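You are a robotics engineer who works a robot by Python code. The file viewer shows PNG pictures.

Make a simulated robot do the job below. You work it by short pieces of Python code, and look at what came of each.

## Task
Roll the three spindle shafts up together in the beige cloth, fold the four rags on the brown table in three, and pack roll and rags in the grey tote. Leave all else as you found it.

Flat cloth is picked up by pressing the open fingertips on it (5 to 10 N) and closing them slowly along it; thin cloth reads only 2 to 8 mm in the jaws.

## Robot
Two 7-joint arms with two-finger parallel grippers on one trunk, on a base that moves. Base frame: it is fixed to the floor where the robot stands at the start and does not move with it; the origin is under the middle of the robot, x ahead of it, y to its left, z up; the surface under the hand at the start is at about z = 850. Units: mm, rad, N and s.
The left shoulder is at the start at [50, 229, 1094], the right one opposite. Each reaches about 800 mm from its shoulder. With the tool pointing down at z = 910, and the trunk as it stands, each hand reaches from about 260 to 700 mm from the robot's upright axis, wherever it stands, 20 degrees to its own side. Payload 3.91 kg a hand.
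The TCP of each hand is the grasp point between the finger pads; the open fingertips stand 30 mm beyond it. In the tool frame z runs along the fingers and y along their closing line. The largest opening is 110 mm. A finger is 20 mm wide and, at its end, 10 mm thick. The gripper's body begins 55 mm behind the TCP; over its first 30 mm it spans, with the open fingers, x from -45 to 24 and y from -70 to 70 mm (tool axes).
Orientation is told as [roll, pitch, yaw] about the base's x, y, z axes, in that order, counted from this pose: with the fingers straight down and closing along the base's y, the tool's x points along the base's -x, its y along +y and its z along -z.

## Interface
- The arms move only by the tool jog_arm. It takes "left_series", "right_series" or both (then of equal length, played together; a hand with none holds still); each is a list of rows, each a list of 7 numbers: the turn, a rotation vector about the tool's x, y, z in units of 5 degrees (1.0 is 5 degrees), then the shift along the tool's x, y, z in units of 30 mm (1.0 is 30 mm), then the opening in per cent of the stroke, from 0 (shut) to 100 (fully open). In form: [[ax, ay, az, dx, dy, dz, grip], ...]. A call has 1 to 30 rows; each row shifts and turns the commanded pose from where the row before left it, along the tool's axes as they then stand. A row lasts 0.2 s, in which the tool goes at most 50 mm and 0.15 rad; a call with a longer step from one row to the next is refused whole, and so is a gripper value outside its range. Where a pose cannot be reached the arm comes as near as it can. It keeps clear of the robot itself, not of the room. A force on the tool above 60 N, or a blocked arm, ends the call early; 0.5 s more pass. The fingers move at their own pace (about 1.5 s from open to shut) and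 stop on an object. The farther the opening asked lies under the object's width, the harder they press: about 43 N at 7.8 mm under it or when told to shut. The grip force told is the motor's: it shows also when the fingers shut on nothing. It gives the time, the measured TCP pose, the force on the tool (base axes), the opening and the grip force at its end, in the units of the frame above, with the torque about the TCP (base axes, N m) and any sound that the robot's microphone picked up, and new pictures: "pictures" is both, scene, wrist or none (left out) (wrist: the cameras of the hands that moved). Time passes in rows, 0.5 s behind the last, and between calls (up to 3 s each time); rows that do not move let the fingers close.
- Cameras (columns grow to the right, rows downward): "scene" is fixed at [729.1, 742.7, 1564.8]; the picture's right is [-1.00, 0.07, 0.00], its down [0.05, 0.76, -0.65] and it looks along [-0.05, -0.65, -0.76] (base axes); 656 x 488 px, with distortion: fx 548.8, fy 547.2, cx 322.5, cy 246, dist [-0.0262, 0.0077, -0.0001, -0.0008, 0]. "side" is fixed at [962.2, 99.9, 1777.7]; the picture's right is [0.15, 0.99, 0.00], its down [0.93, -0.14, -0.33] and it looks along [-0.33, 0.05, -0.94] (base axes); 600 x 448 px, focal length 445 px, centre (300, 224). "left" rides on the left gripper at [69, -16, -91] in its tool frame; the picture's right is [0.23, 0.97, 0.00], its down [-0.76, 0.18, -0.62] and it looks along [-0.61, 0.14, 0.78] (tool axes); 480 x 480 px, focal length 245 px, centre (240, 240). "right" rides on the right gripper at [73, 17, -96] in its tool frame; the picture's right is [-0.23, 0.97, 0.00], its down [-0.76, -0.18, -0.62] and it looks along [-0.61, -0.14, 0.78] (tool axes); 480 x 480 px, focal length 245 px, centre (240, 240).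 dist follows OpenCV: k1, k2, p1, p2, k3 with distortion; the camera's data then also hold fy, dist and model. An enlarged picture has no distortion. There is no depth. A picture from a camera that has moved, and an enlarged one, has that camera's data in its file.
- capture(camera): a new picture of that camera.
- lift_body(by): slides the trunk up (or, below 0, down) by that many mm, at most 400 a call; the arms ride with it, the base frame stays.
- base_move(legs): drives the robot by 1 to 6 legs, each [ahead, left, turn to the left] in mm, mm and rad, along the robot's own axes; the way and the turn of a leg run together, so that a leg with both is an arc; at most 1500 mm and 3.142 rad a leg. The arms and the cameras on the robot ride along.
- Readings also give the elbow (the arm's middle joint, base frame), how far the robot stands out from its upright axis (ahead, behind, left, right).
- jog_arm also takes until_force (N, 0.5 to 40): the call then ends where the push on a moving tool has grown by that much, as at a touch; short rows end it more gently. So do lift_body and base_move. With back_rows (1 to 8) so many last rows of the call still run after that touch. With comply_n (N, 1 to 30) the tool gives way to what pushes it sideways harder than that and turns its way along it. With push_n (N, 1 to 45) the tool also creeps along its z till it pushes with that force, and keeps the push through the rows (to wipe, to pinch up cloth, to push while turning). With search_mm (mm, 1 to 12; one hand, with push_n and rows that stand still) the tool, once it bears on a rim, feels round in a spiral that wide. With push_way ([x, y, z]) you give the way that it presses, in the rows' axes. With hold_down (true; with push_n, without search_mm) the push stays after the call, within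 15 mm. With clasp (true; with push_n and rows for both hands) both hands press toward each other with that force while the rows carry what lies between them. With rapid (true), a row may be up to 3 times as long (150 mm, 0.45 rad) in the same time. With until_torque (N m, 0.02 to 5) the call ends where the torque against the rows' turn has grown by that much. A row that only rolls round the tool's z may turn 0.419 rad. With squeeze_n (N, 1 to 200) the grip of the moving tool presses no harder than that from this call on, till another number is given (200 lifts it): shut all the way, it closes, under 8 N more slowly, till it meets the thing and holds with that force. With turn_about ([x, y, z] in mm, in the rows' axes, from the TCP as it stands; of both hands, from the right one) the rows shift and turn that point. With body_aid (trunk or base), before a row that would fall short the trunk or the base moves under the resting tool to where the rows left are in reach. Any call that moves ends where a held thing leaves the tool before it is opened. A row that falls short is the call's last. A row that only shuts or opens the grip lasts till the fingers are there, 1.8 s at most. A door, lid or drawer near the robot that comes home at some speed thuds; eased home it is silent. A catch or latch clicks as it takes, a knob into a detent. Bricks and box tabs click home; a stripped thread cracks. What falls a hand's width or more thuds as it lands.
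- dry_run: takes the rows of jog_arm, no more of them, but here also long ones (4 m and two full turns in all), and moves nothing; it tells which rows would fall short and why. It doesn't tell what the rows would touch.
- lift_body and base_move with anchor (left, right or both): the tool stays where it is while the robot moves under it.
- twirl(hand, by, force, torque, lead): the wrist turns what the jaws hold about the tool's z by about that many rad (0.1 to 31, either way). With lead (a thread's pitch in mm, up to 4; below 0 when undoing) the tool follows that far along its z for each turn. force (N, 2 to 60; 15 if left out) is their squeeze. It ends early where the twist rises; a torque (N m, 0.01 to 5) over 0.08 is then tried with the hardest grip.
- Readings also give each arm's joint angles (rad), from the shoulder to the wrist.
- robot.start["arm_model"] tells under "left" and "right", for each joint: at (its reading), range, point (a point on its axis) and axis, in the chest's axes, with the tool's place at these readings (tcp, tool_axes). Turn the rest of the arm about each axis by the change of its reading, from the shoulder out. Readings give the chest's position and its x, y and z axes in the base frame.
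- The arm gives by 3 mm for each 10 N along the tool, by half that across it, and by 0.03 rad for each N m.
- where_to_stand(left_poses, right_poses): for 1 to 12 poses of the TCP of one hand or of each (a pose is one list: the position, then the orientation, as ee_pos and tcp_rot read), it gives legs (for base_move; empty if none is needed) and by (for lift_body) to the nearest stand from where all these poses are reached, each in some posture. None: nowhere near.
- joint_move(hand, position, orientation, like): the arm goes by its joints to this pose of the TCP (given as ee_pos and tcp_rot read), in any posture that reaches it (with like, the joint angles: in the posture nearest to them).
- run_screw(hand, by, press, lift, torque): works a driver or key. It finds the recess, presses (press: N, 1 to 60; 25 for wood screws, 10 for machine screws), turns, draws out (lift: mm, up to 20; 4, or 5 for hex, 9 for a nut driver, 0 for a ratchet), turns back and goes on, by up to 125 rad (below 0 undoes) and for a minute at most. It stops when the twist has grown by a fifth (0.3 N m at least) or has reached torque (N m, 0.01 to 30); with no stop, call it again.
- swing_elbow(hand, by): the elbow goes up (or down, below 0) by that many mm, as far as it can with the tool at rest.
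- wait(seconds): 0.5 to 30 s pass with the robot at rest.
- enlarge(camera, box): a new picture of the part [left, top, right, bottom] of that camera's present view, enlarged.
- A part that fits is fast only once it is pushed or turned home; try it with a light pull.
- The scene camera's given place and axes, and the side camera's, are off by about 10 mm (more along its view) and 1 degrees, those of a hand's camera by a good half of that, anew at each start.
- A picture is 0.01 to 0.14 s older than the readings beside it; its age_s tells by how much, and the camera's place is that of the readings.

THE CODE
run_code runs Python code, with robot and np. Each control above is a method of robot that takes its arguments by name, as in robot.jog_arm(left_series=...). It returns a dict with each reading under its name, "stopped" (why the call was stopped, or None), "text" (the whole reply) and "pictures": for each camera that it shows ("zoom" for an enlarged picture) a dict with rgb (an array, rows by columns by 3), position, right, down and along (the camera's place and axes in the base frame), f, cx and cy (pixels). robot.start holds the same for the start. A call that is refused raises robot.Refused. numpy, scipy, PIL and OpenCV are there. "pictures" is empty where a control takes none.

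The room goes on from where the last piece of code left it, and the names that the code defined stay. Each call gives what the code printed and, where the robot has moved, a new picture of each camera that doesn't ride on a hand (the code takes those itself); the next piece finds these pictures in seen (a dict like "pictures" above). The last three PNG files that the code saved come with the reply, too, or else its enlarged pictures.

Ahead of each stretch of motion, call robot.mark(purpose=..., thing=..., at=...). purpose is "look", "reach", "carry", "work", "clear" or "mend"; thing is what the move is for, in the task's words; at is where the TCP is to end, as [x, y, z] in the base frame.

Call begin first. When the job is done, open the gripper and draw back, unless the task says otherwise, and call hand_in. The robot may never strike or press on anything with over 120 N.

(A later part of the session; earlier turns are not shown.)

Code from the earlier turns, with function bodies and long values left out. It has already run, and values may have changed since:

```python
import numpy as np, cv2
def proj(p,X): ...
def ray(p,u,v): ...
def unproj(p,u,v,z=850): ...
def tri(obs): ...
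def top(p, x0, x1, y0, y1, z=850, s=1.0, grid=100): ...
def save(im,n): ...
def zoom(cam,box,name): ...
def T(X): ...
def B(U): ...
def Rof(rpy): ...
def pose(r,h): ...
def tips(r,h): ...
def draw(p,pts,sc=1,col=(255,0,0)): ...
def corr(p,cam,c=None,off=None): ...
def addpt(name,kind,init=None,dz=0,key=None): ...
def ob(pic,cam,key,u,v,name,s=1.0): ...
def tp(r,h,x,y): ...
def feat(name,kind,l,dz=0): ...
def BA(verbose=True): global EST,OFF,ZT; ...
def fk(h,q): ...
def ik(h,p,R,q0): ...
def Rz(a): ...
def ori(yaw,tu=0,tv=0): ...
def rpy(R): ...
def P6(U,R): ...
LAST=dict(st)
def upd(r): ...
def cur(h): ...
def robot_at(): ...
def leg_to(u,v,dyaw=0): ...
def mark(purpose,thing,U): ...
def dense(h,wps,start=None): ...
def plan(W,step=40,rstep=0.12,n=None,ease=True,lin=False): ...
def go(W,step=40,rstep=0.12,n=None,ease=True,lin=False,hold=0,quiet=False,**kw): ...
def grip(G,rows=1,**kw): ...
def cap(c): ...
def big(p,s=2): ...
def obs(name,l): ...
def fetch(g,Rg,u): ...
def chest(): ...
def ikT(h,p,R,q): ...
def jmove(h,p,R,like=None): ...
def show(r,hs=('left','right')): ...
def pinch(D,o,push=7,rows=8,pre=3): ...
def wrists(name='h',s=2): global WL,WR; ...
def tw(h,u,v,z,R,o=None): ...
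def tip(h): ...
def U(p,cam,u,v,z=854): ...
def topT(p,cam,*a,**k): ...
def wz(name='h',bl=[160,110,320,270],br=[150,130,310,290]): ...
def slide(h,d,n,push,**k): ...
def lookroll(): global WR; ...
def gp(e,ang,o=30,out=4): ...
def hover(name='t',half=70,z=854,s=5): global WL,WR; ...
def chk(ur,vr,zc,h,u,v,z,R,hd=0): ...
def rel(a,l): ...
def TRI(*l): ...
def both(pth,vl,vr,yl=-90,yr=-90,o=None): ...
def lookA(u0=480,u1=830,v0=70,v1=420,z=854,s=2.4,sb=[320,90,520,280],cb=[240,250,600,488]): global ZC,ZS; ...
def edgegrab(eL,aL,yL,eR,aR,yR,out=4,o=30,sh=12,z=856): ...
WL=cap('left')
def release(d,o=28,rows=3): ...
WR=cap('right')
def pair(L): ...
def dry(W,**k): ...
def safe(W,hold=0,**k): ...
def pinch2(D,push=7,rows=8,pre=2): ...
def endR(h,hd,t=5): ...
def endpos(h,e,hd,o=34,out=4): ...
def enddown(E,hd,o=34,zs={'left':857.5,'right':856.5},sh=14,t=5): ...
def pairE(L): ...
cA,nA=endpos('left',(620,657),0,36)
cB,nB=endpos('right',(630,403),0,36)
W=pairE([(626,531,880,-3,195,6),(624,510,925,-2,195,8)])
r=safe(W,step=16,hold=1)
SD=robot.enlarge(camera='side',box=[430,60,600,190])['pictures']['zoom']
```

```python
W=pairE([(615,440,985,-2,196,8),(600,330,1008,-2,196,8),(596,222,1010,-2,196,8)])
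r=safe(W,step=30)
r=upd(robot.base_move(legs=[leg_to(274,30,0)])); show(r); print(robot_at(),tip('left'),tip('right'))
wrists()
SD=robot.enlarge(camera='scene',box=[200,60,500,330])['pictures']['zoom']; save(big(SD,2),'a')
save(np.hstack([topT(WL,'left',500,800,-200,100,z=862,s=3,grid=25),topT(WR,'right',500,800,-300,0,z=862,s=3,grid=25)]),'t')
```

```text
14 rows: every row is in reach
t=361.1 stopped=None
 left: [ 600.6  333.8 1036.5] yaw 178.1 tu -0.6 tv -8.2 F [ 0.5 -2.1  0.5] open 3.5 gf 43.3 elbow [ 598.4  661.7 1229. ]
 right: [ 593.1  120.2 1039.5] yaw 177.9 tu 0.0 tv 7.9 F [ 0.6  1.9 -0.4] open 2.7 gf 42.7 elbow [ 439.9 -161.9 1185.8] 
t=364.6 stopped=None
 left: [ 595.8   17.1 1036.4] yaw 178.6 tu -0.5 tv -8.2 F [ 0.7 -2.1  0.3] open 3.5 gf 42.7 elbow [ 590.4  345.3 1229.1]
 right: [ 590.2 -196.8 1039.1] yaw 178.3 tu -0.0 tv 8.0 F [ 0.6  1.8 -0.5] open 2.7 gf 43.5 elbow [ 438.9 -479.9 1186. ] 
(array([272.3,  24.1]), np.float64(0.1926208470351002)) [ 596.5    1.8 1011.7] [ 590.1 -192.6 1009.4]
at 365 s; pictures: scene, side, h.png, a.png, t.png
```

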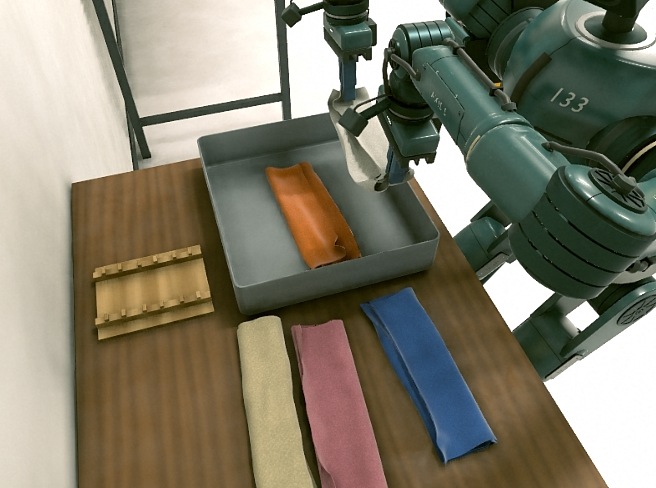

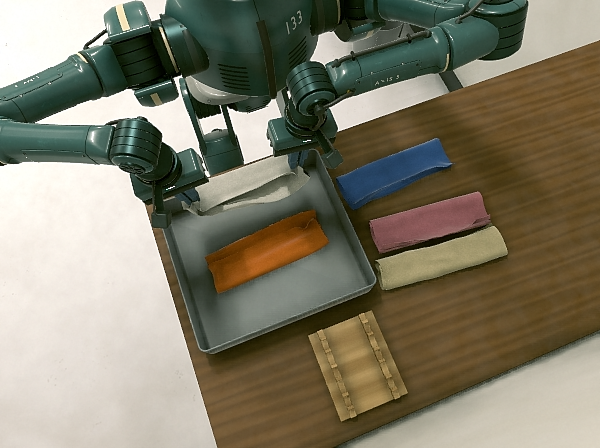

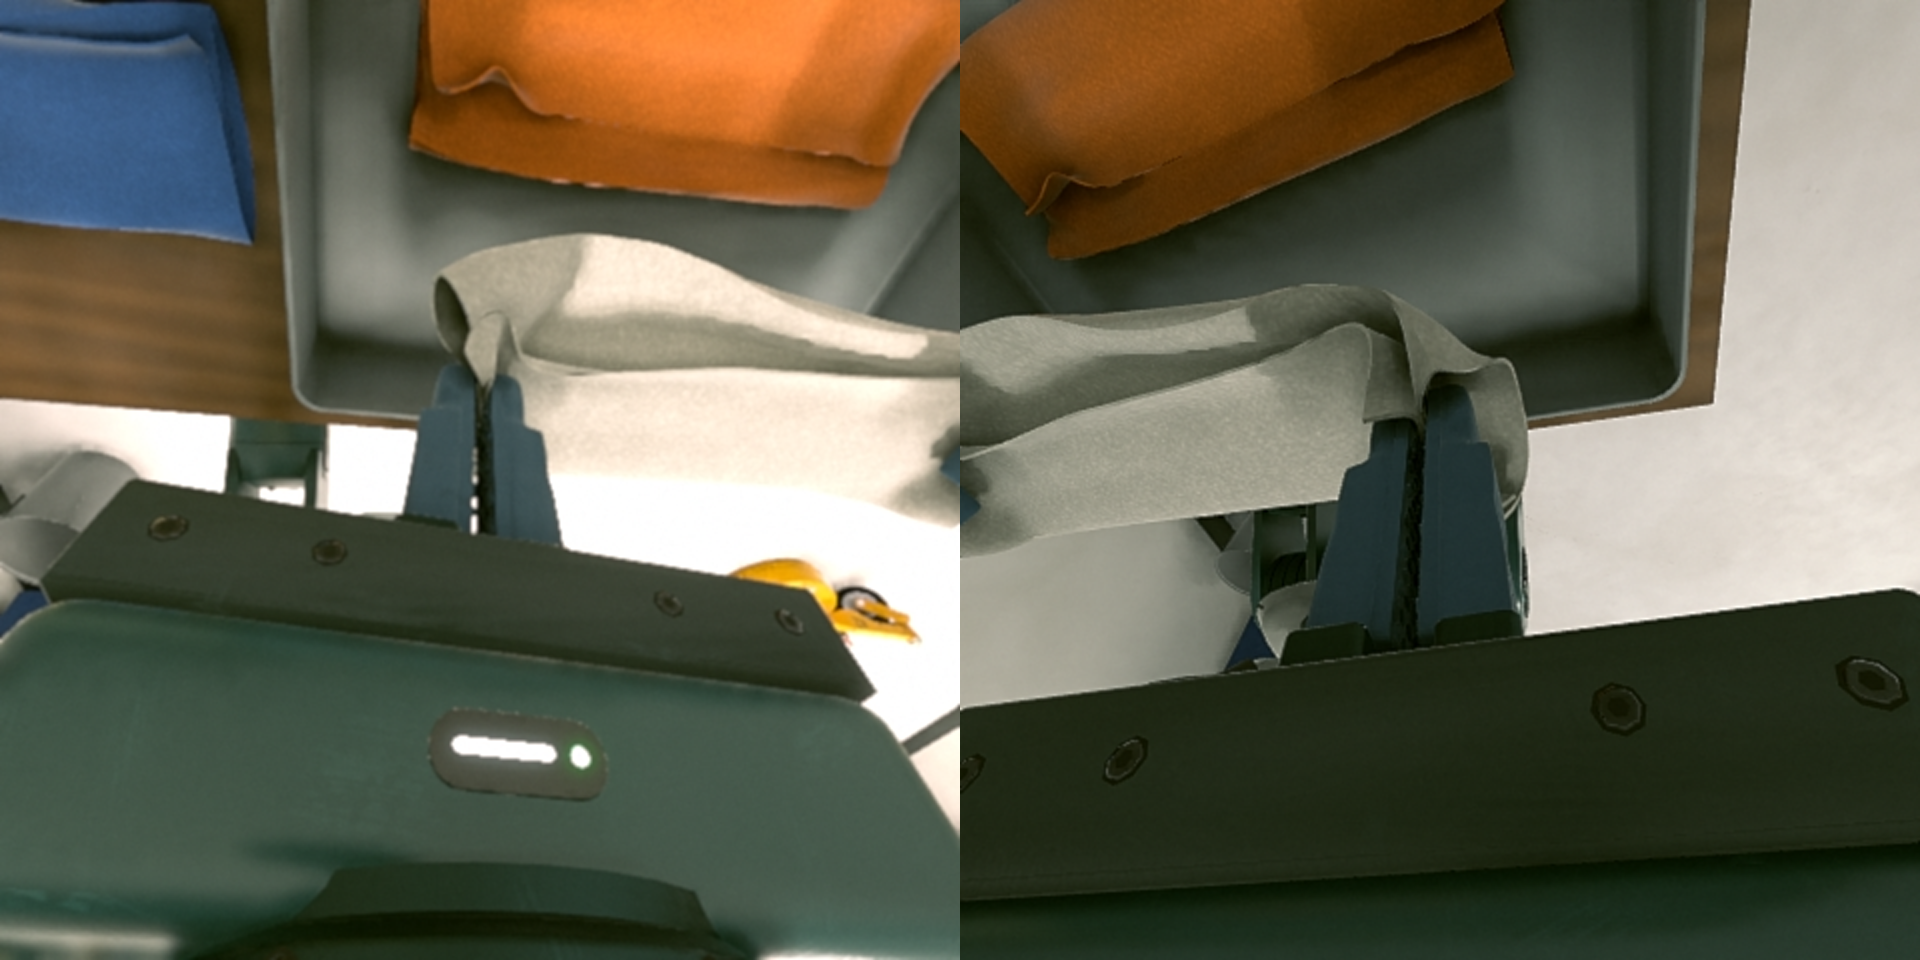

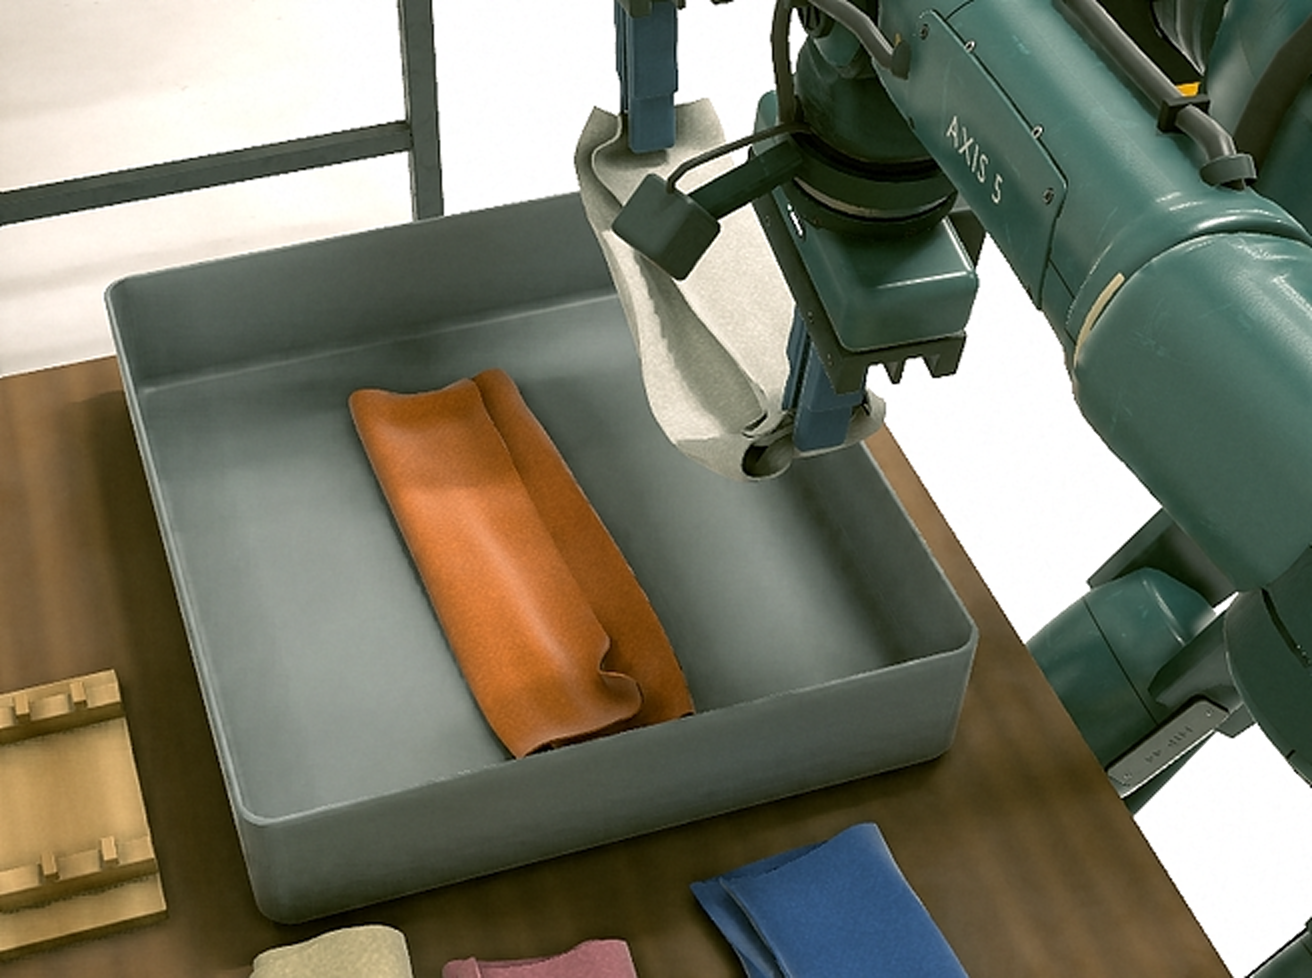

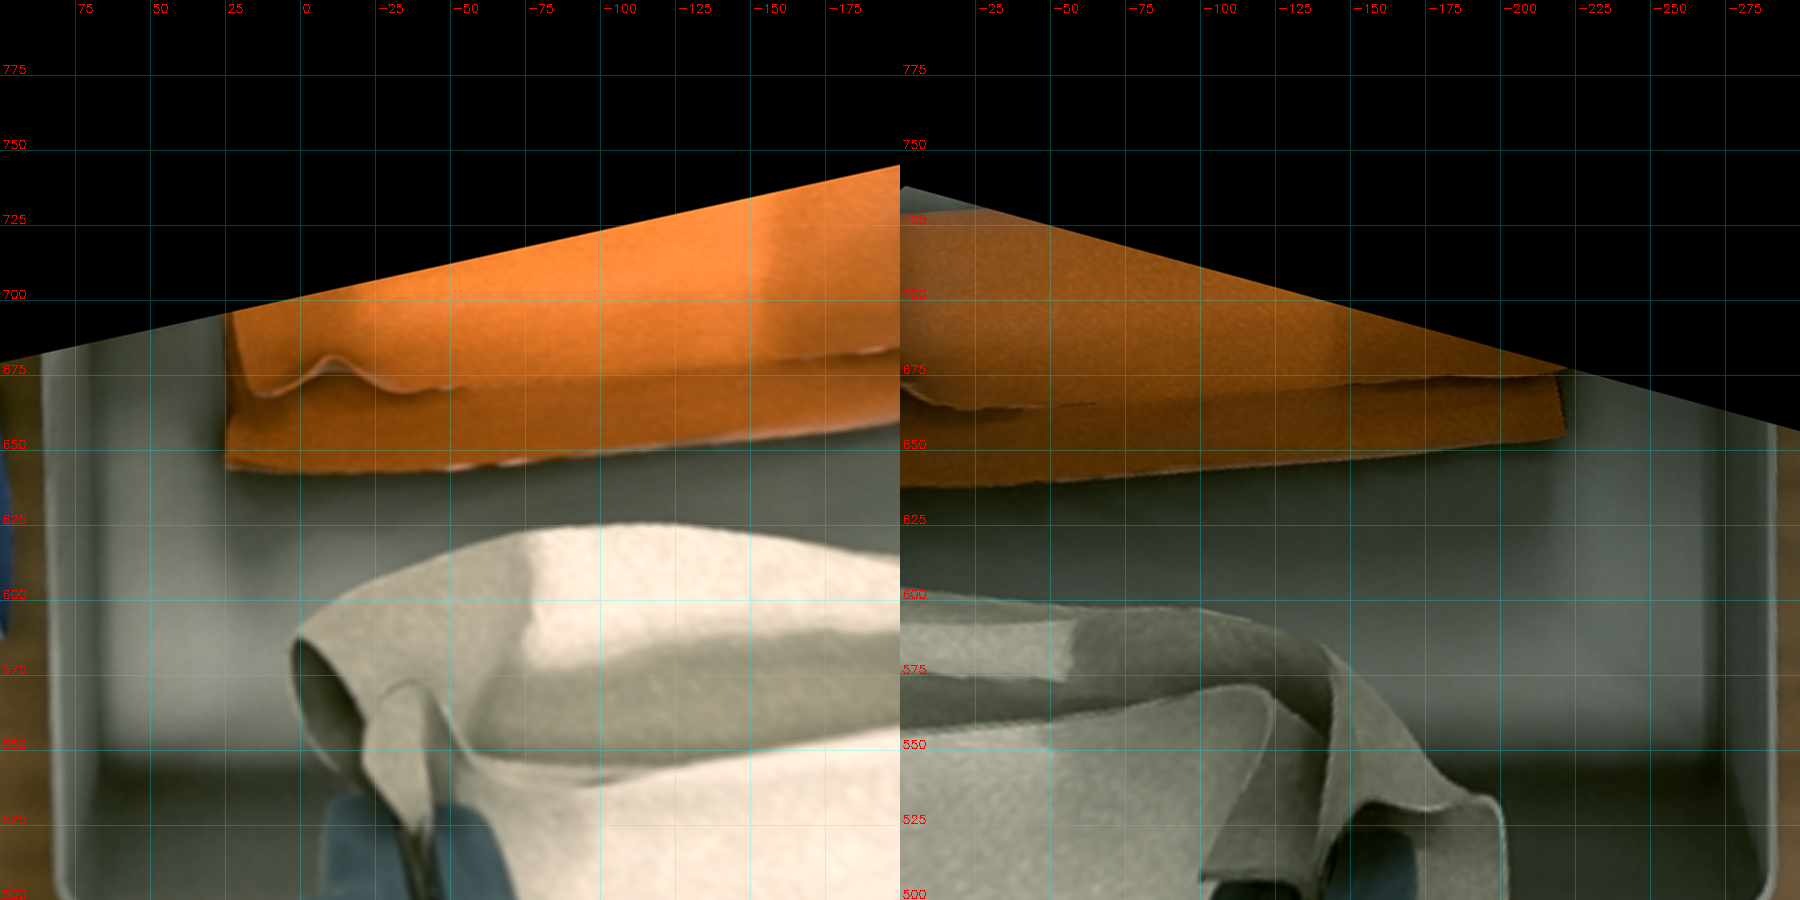

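```python
W=pairE([(594,-97,950,1,193,6),(593,-97,900,2.5,193,5),(592,-97,868.5,2.5,194,3)])
for w in W['left']: w[0][2]+=1.5
r=safe(W,step=20,hold=0)
tl,tr=tip('left'),tip('right'); print(tl,tr)
mark('clear','white rag: let go in the tote',[592,-97,900])
W={'left':[tw('left',tl[0],tl[1]+10,872,endR('left',2.5,0),28)],'right':[tw('right',tr[0],tr[1]-10,868,endR('right',2.5,0),28)]}
r=go(W,n=3,ease=False,hold=1)
hover('h',z=864,half=80,s=4); wrists('w')
SD=robot.enlarge(camera='side',box=[150,130,350,280])['pictures']['zoom']; save(big(SD,2),'a')
```

```text
10 rows: every row is in reach
t=366.9 stopped=None
 left: [587.3  12.3 896.7] yaw -177.6 tu 0.1 tv -3.1 F [ 1.  -1.6  1. ] open 3.5 gf 42.7 elbow [ 619.6  306.6 1178.9]
 right: [ 595.9 -195.5  898.6] yaw -177.6 tu -0.2 tv 3.2 F [0.4 1.3 0.1] open 2.7 gf 42.9 elbow [ 473.3 -472.5 1152.1] 
[588.3  -0.3 871.7] [ 595.8 -193.9  868.6]
t=367.9 stopped=None
 left: [586.1  21.  896.7] yaw -177.7 tu 0.2 tv 0.0 F [ 0.4 -0.4 -0.2] open 28.1 gf 0.0 elbow [ 618.9  303.7 1182. ]
 right: [ 595.9 -204.1  898.9] yaw -177.4 tu 0.2 tv -0.2 F [ 0.8  0.3 -0.5] open 28.1 gf 0.0 elbow [ 474.5 -470.7 1155. ] 
left tip [587.2  10.  871.7]
right tip [ 596.  -204.2  868.9]
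at 368 s; pictures: scene, side, h.png, w.png, a.png
```

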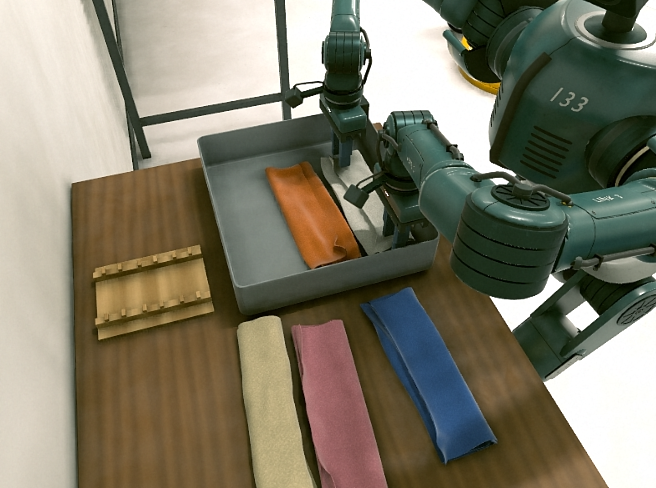

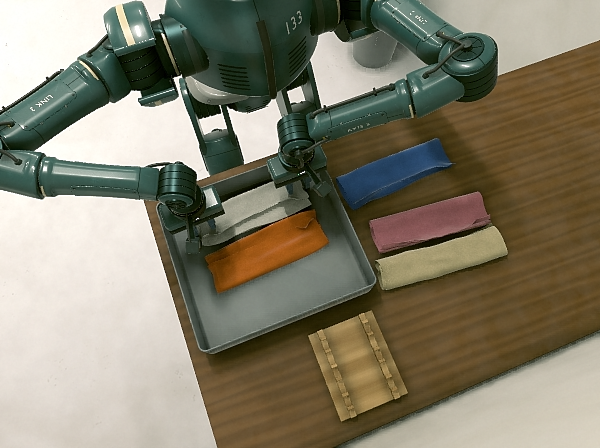

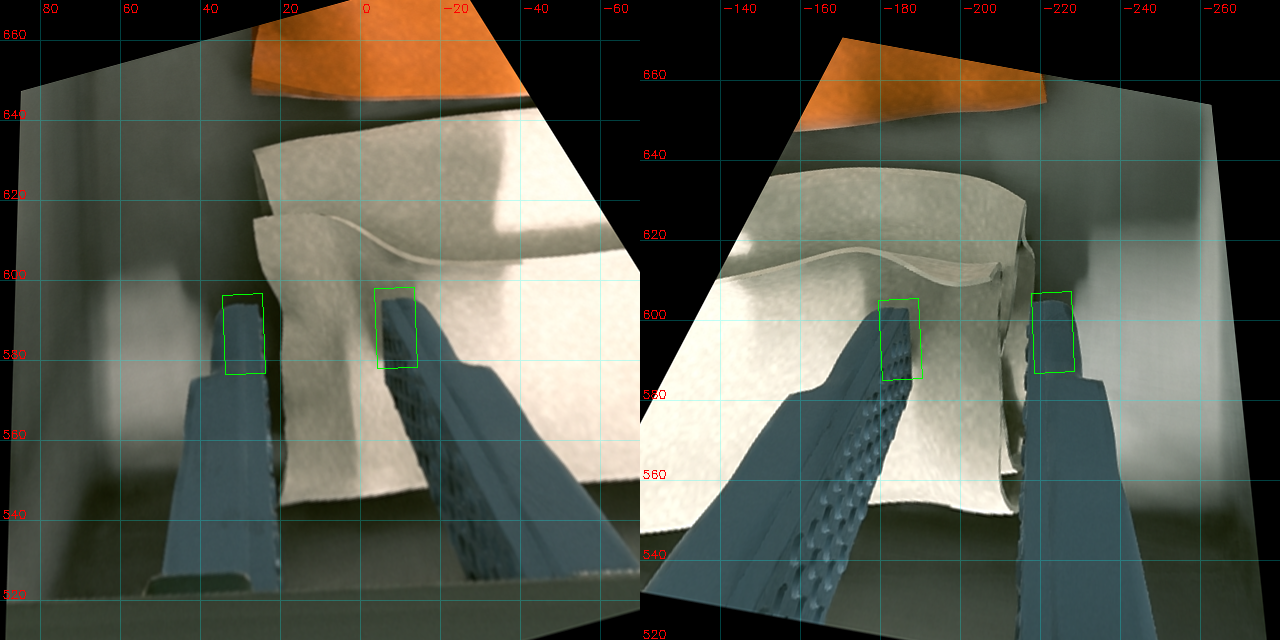

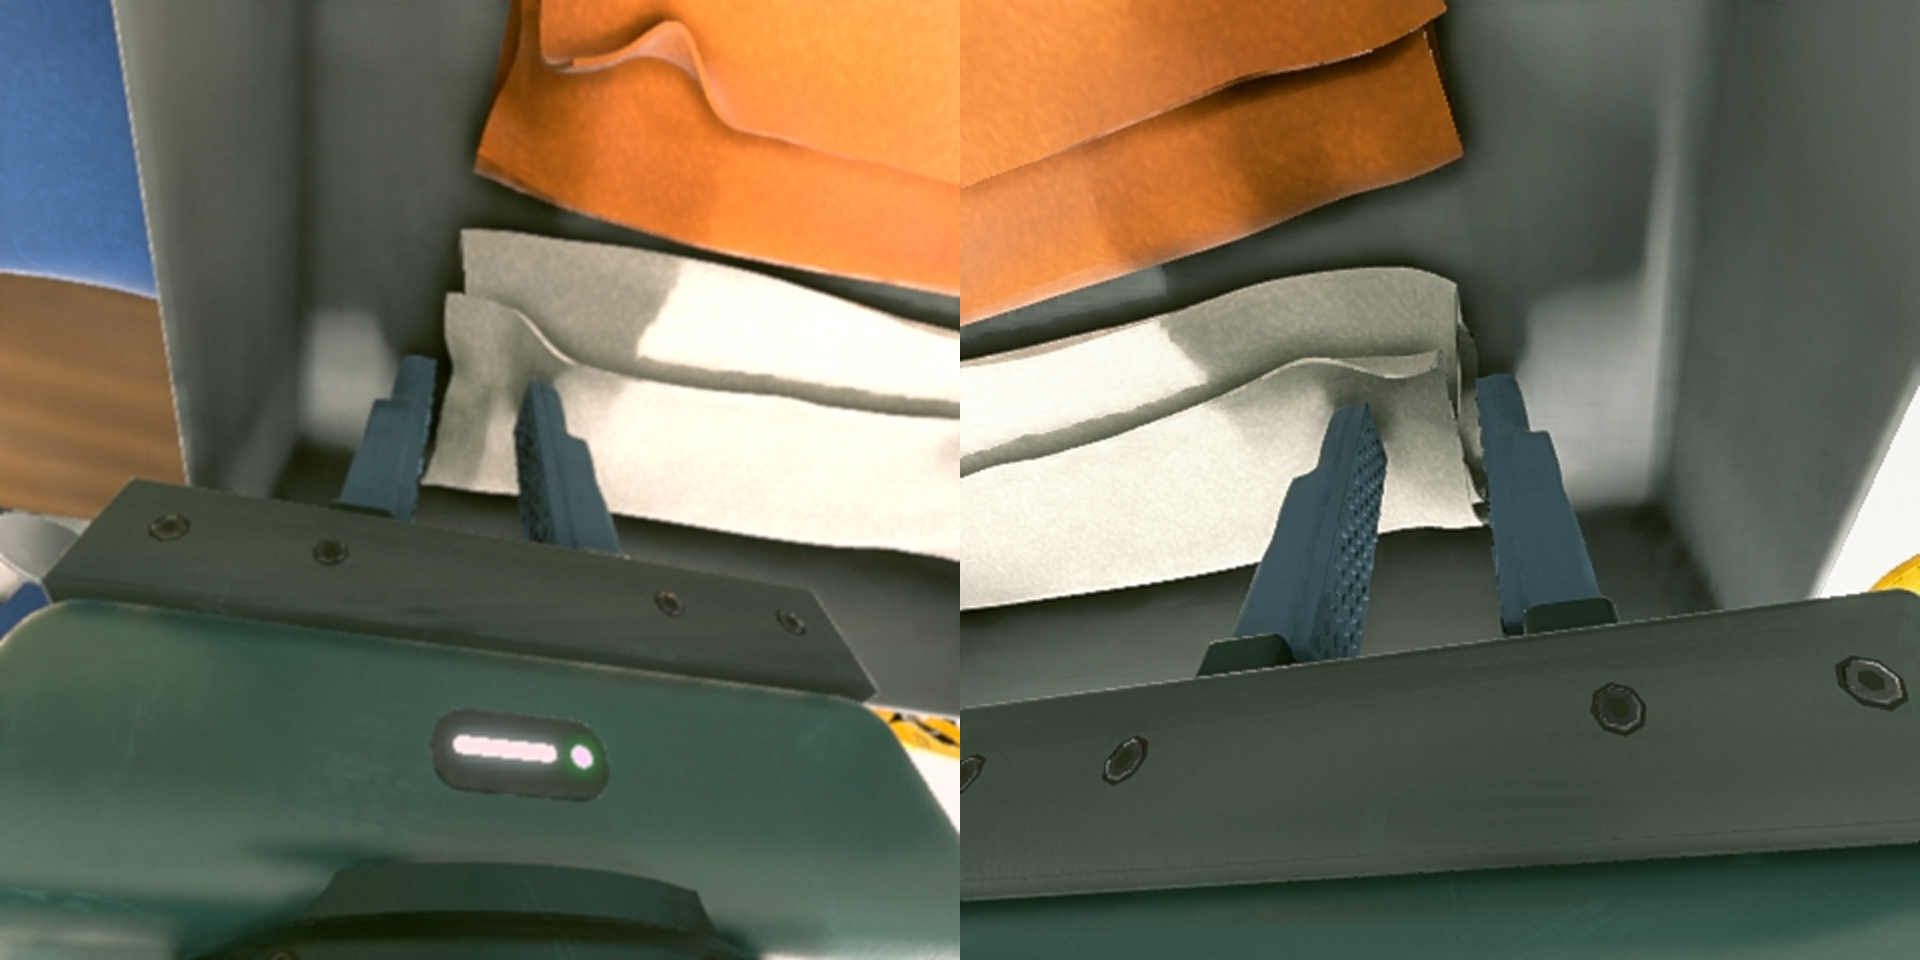

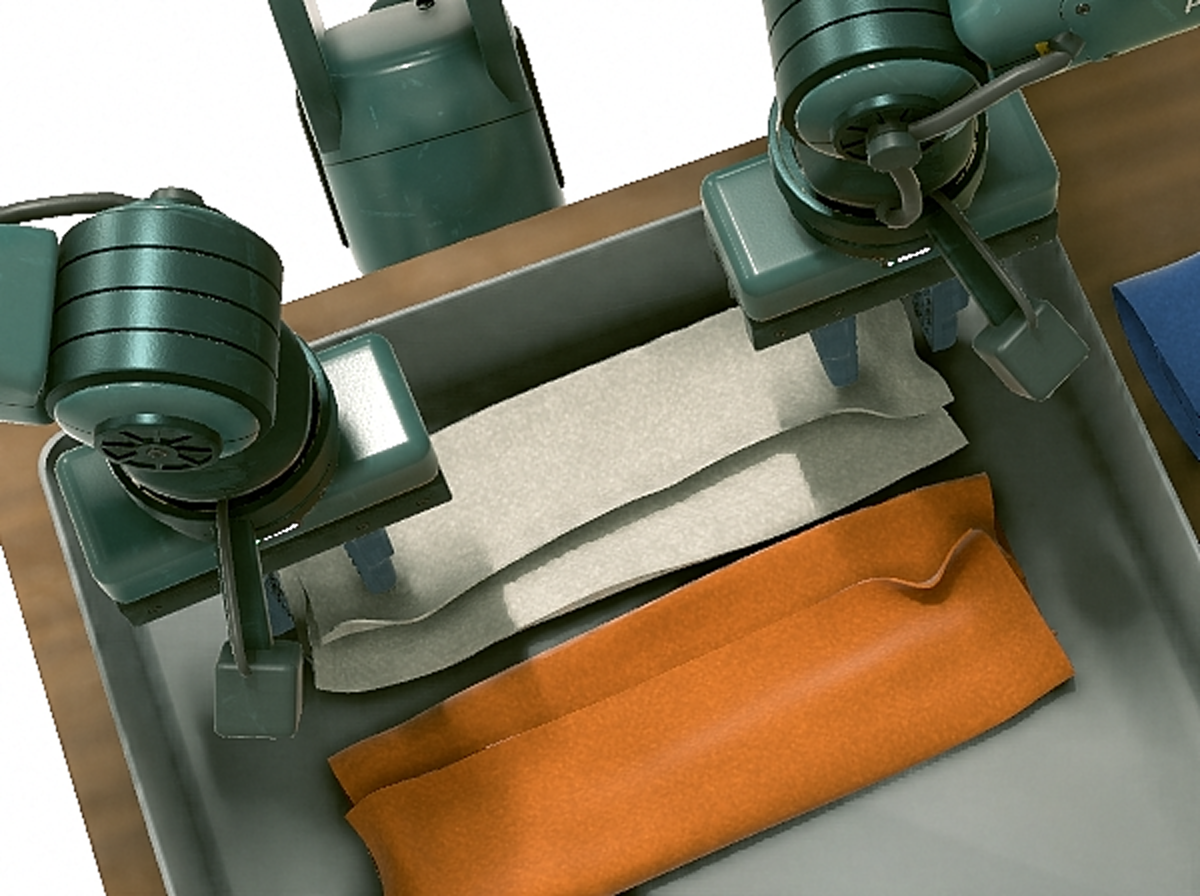

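```python
go({'left':[tw('left',586.5,26,871.5,endR('left',2.5,0),26)],'right':[tw('right',597,-220,868,endR('right',2.5,0),26)]},n=3,ease=False,quiet=True)
cA,nA=endpos('left',(616,371),3,35); print(cA)
mark('reach','folded blue rag: left end',[*cA,915])
W={'left':[tw('left',587,26,910,endR('left',2.5,0),28),tw('left',592,45,968,endR('left',2.5,2),33),tw('left',606,200,975,endR('left',3,5),35),tw('left',613,325,955,endR('left',3,5),35),tw('left',*cA,890,endR('left',3,5),35)],
   'right':[tw('right',597,-220,908,endR('right',2.5,0),28),tw('right',600,-200,966,endR('right',2.5,2),33),tw('right',612,-30,978,endR('right',3,5),35),tw('right',624,110,972,endR('right',3,5),35),tw('right',627,160,945,endR('right',3,5),35)]}
r=safe(W,step=38,hold=1)
hover('h',z=857); wrists('w')
ZS=robot.enlarge(camera='side',box=[140,130,400,370])['pictures']['zoom']; save(topT(ZS,'side',500,870,-290,100,z=866,s=2.5,grid=25),'t')
```

```text
[616.7 357.5]
16 rows: every row is in reach
t=373.0 stopped=None
 left: [616.3 371.8 914.3] yaw -177.1 tu 0.3 tv -4.9 F [ 0.8 -0.4  0.4] open 33.8 gf 0.1 elbow [ 368.5  560.1 1106. ]
 right: [628.2 157.4 974.5] yaw -176.9 tu 0.0 tv 5.0 F [ 0.7  0.1 -0.1] open 33.8 gf 0.0 elbow [ 605.1 -153.1 1223.1] 
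left tip [617.4 358.2 889.4]
right tip [628.2 160.  944.6]
at 373 s; pictures: scene, side, h.png, w.png, t.png
```

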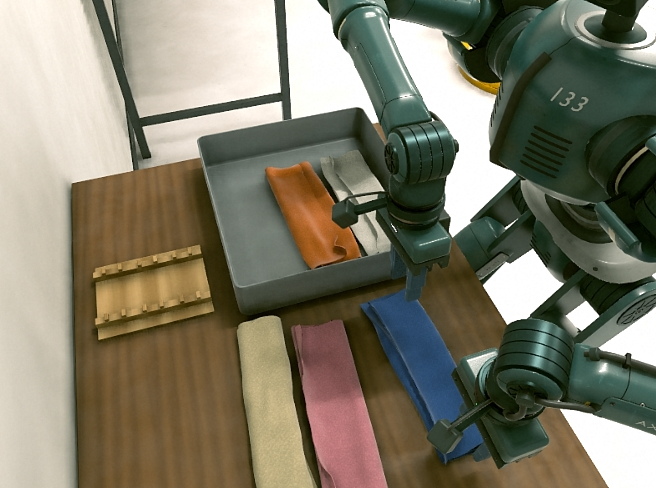

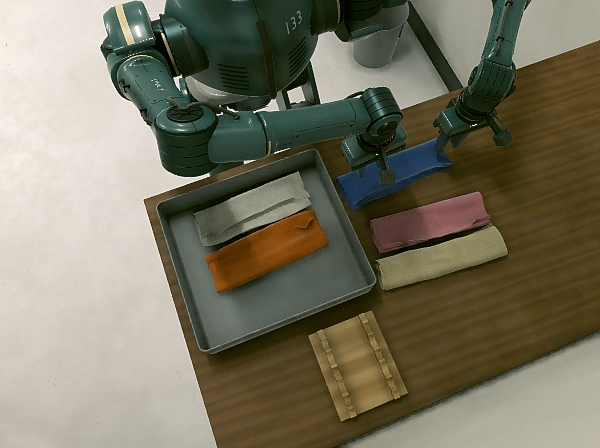

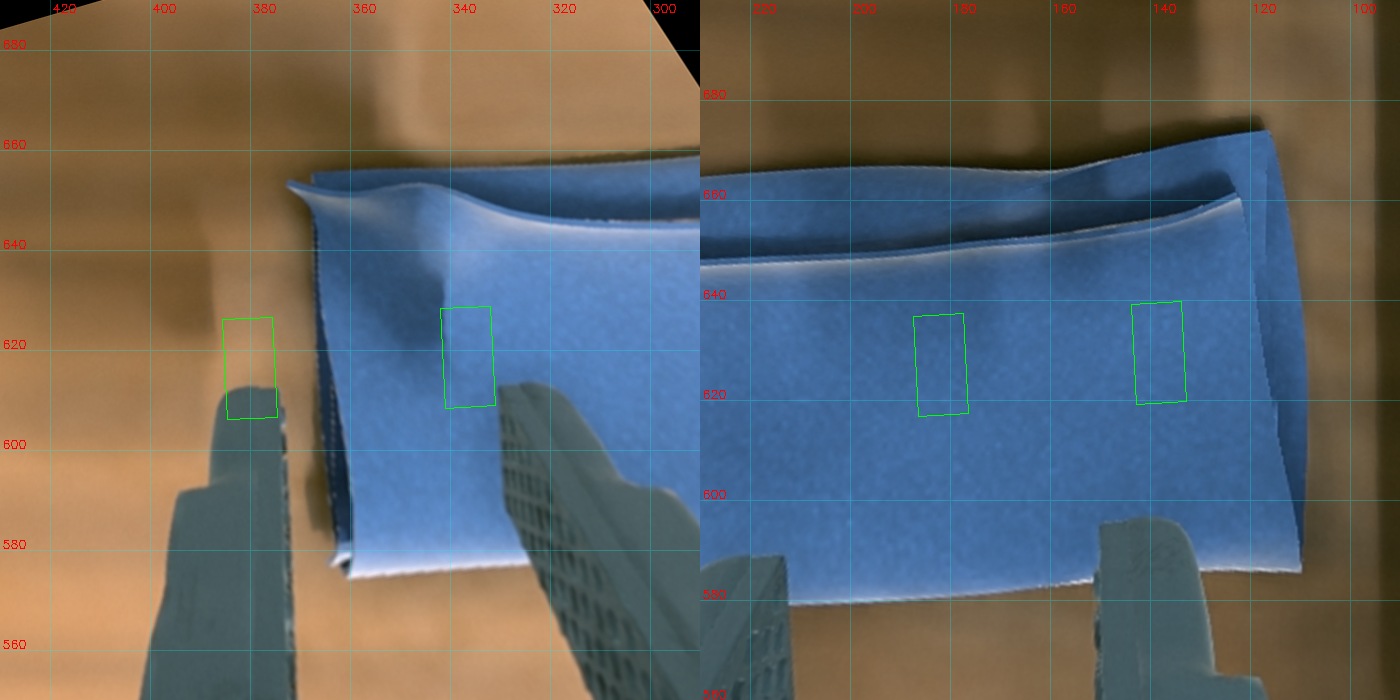

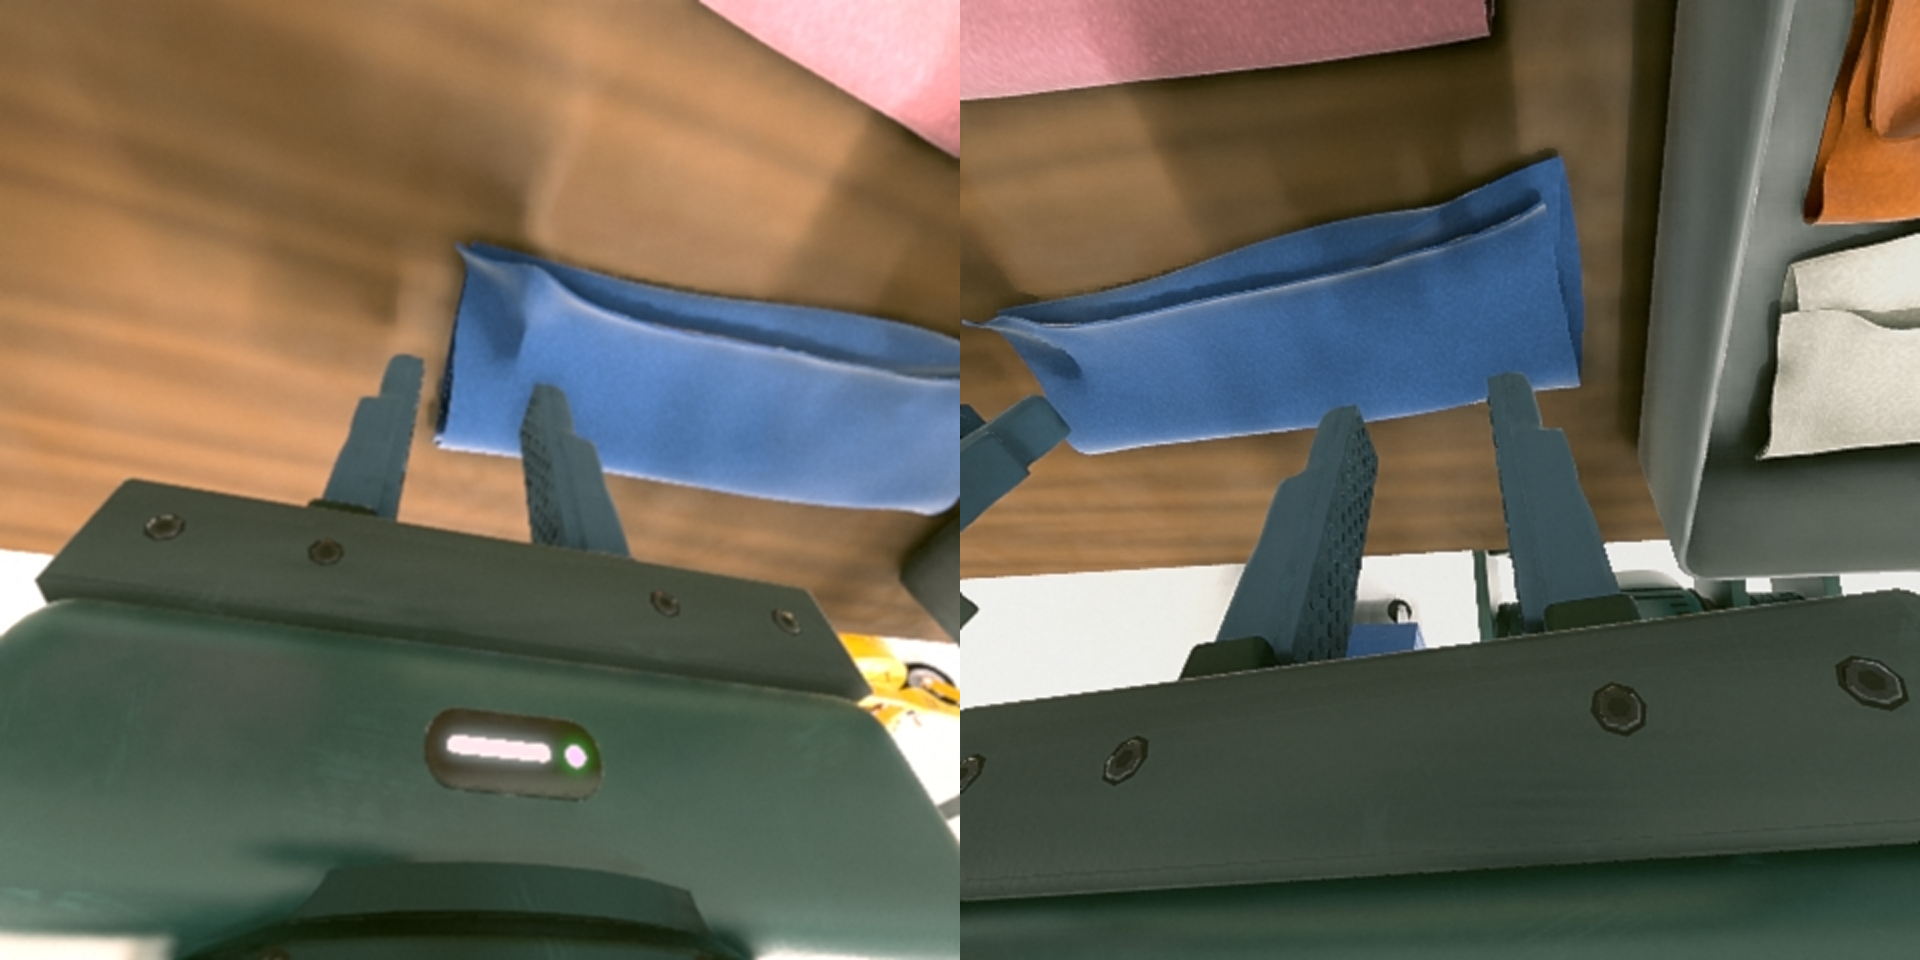

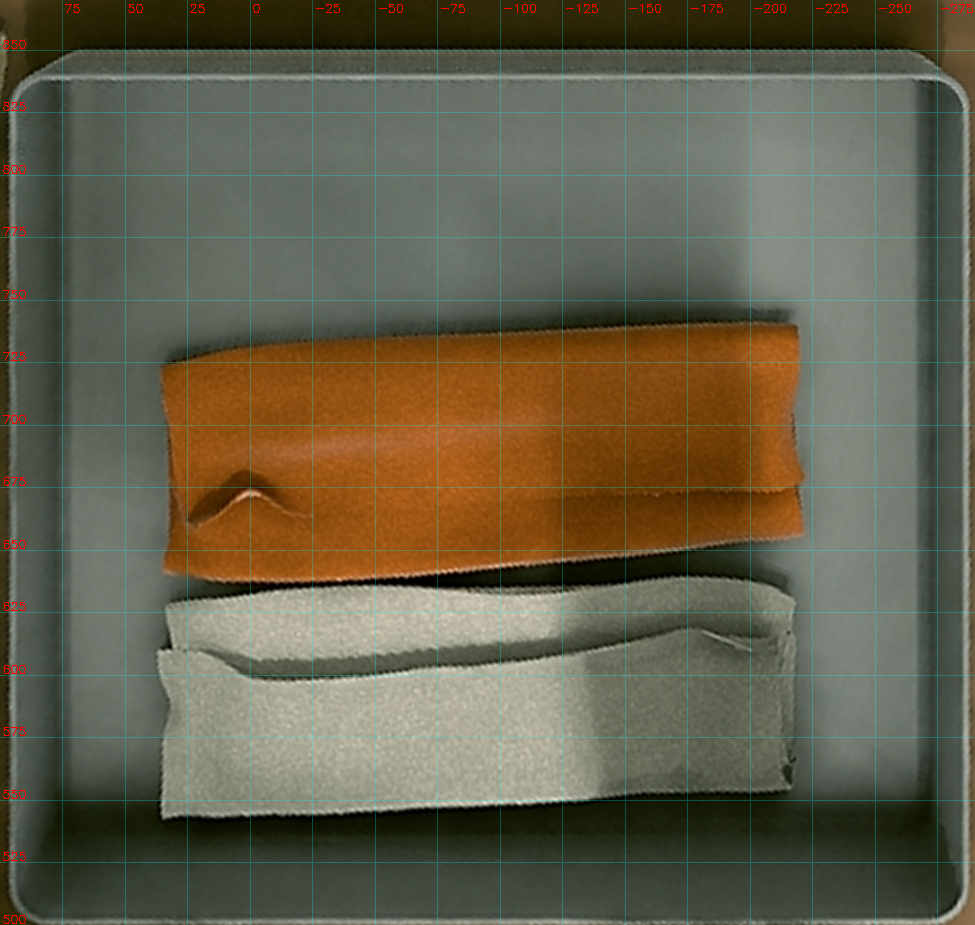

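```python
r=enddown({'left':(617,366.5)},3,o=34,sh=12)
tl=tip('left'); print(tl)
mark('work','folded blue rag: draw it clear of the tote wall',[615,tl[1]+52,892])
W={'left':[tw('left',tl[0],tl[1]+8,862,endR('left',3,7)),tw('left',tl[0]-2,tl[1]+52,863,endR('left',3,9))],
   'right':[tw('right',628,164,930,endR('right',3,5),35),tw('right',627,176,892,endR('right',3,5),35)]}
r=safe(W,step=14,hold=1)
hover('h',z=857); wrists('w')
```

```text
t=377.0 stopped=None
 left: [617.9 354.7 880.6] yaw -176.9 tu 0.7 tv -5.1 F [0.5 1.7 7.5] open 6.2 gf 15.8 elbow [ 382.2  557.8 1103.9] 
[619.2 341.  855.7]
7 rows: every row is in reach
t=378.8 stopped=None
 left: [615.7 408.1 884.7] yaw -177.1 tu 0.1 tv -9.0 F [ 0.4 -0.7  0.8] open 4.3 gf 43.5 elbow [ 343.5  562.8 1097. ]
 right: [627.8 173.3 922. ] yaw -176.9 tu -0.1 tv 4.9 F [ 0.7  0.8 -0.1] open 33.8 gf 0.0 elbow [ 610.4 -131.  1195. ] 
left tip [616.7 392.4 860.1]
right tip [627.8 175.9 892.1]
at 379 s; pictures: scene, side, h.png, w.png
```

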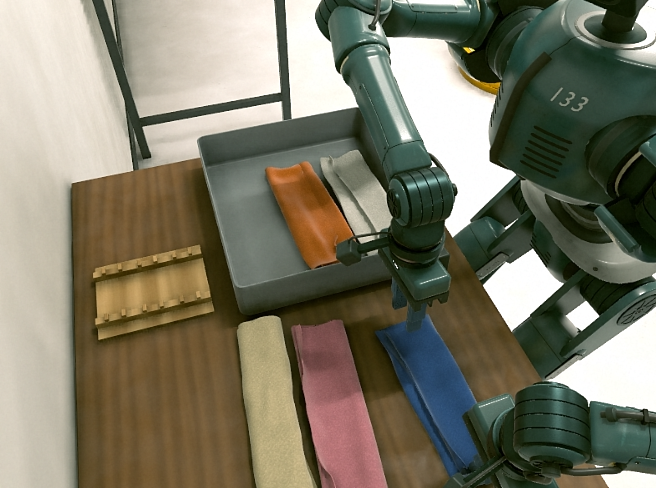

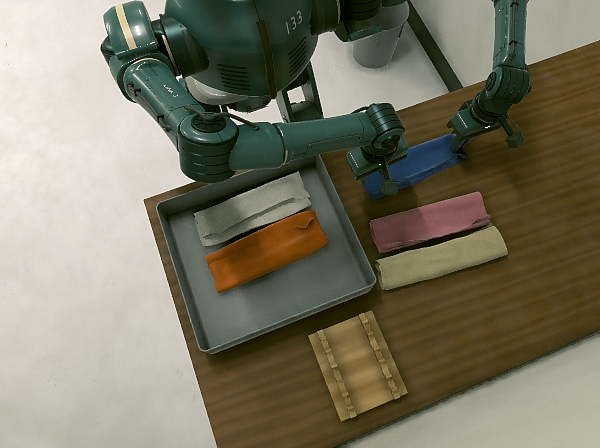

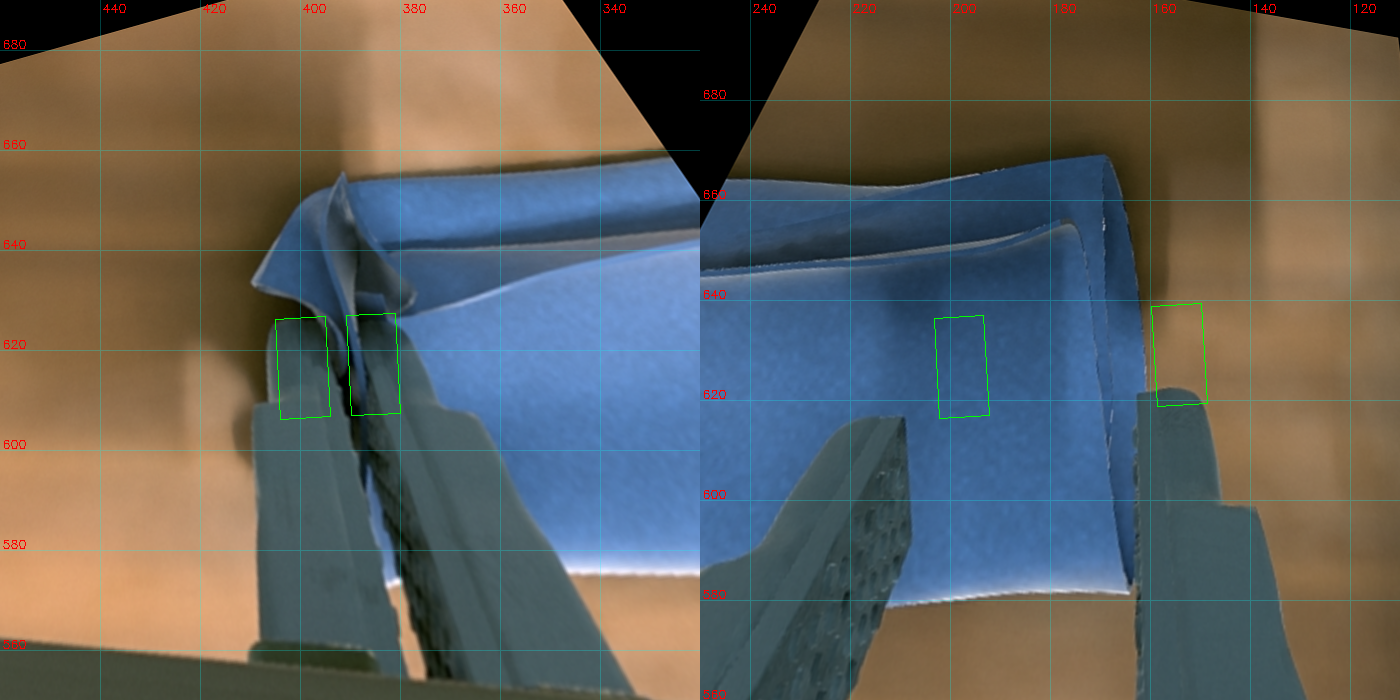

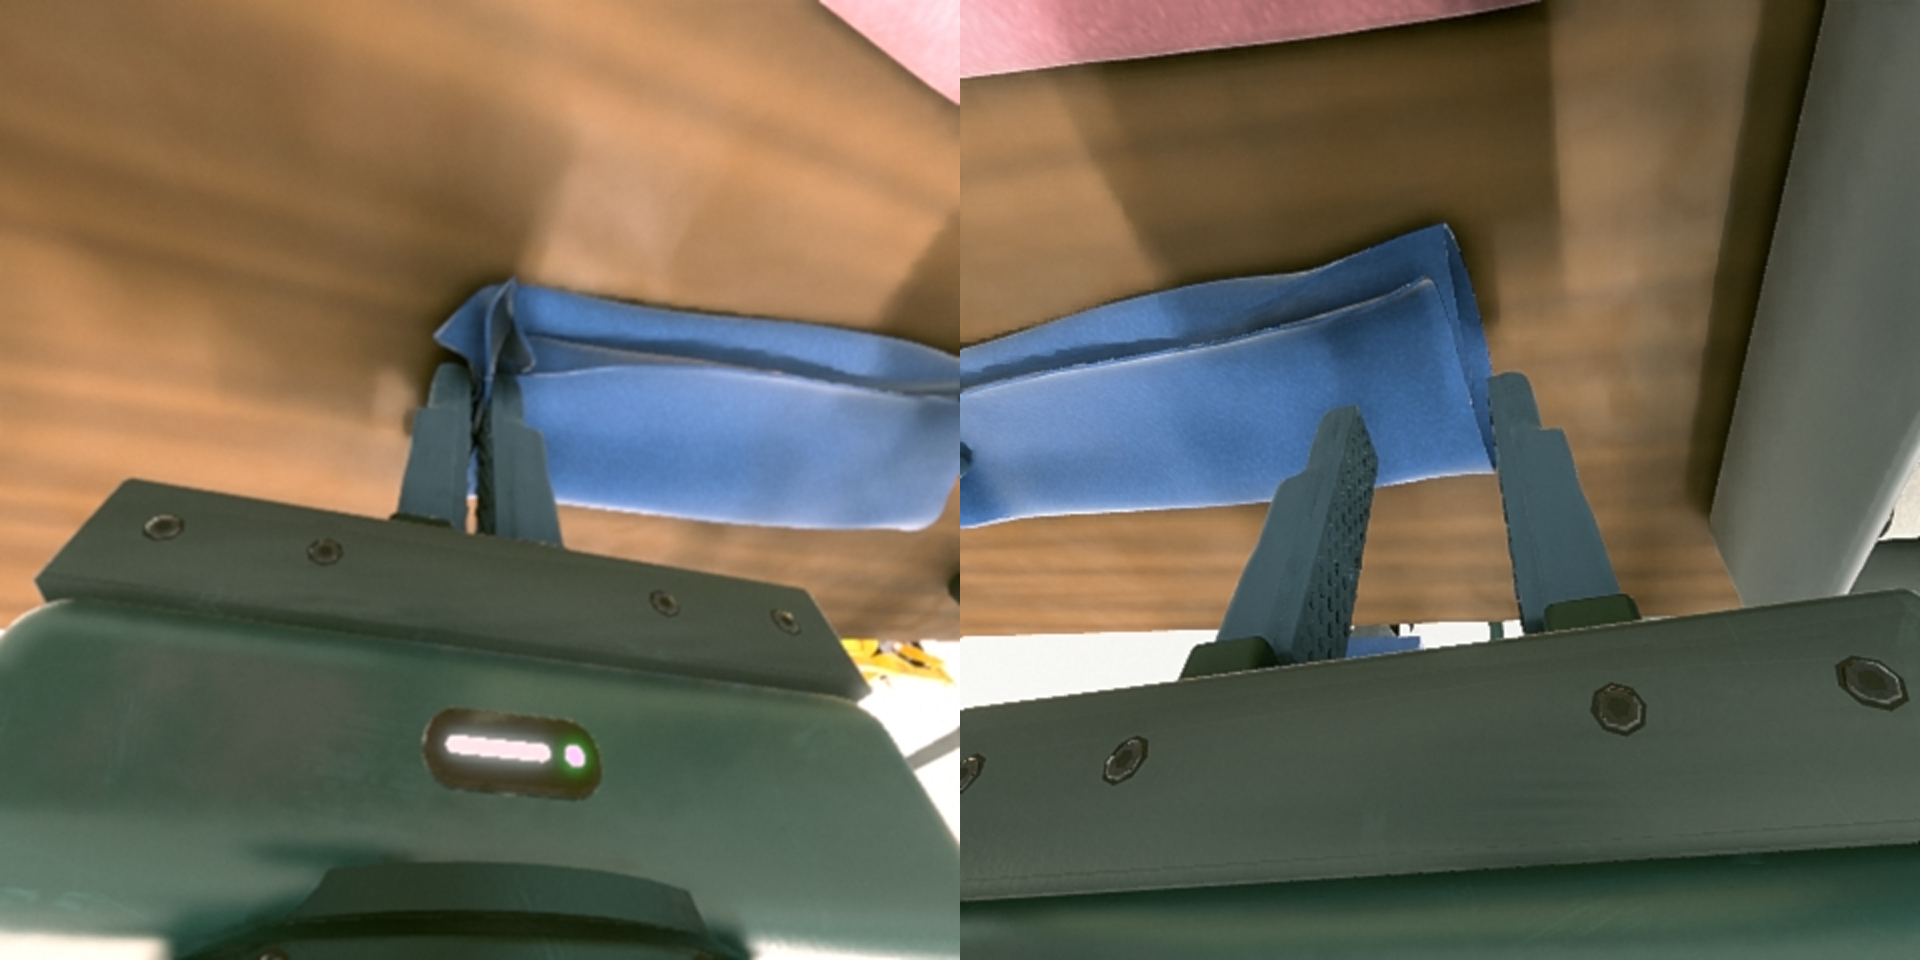

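```python
r=enddown({'right':(623,163)},2,o=36,sh=16)
tl,tr=tip('left'),tip('right'); print(tl,tr); sp=np.linalg.norm(tl[:2]-tr[:2]); print(sp)
assert LAST['right_opening']>1.8
mark('carry','folded blue rag to the tote',[592,-97,915])
c=(tl+tr)/2
W=pairE([(c[0],c[1],882,2,sp-1,7),(c[0]-2,c[1]-5,930,2,sp-2,8)])
r=safe(W,step=16,hold=1)
wrists()
SD=robot.enlarge(camera='side',box=[340,100,510,230])['pictures']['zoom']; save(big(SD,2),'a')
```

```text
t=382.9 stopped=None
 right: [622.  191.1 883.9] yaw -178.4 tu -0.3 tv 5.1 F [ 0.8 -1.4  7. ] open 4.3 gf 8.7 elbow [ 611.3 -108.2 1171.9] 
[616.5 392.2 859.9] [621.9 193.8 854. ]
198.53558287497665
8 rows: every row is in reach
t=385.3 stopped=None
 left: [612.4 401.5 955.8] yaw -178.0 tu 0.5 tv -8.1 F [ 0.6 -0.5  0.4] open 4.3 gf 42.7 elbow [ 345.7  563.4 1102.9]
 right: [620.2 186.1 956.1] yaw -177.8 tu -0.4 tv 7.7 F [ 0.9  0.4 -0.6] open 4.3 gf 6.9 elbow [ 606.8 -132.9 1208. ]
at 385 s; pictures: scene, side, h.png, a.png
```

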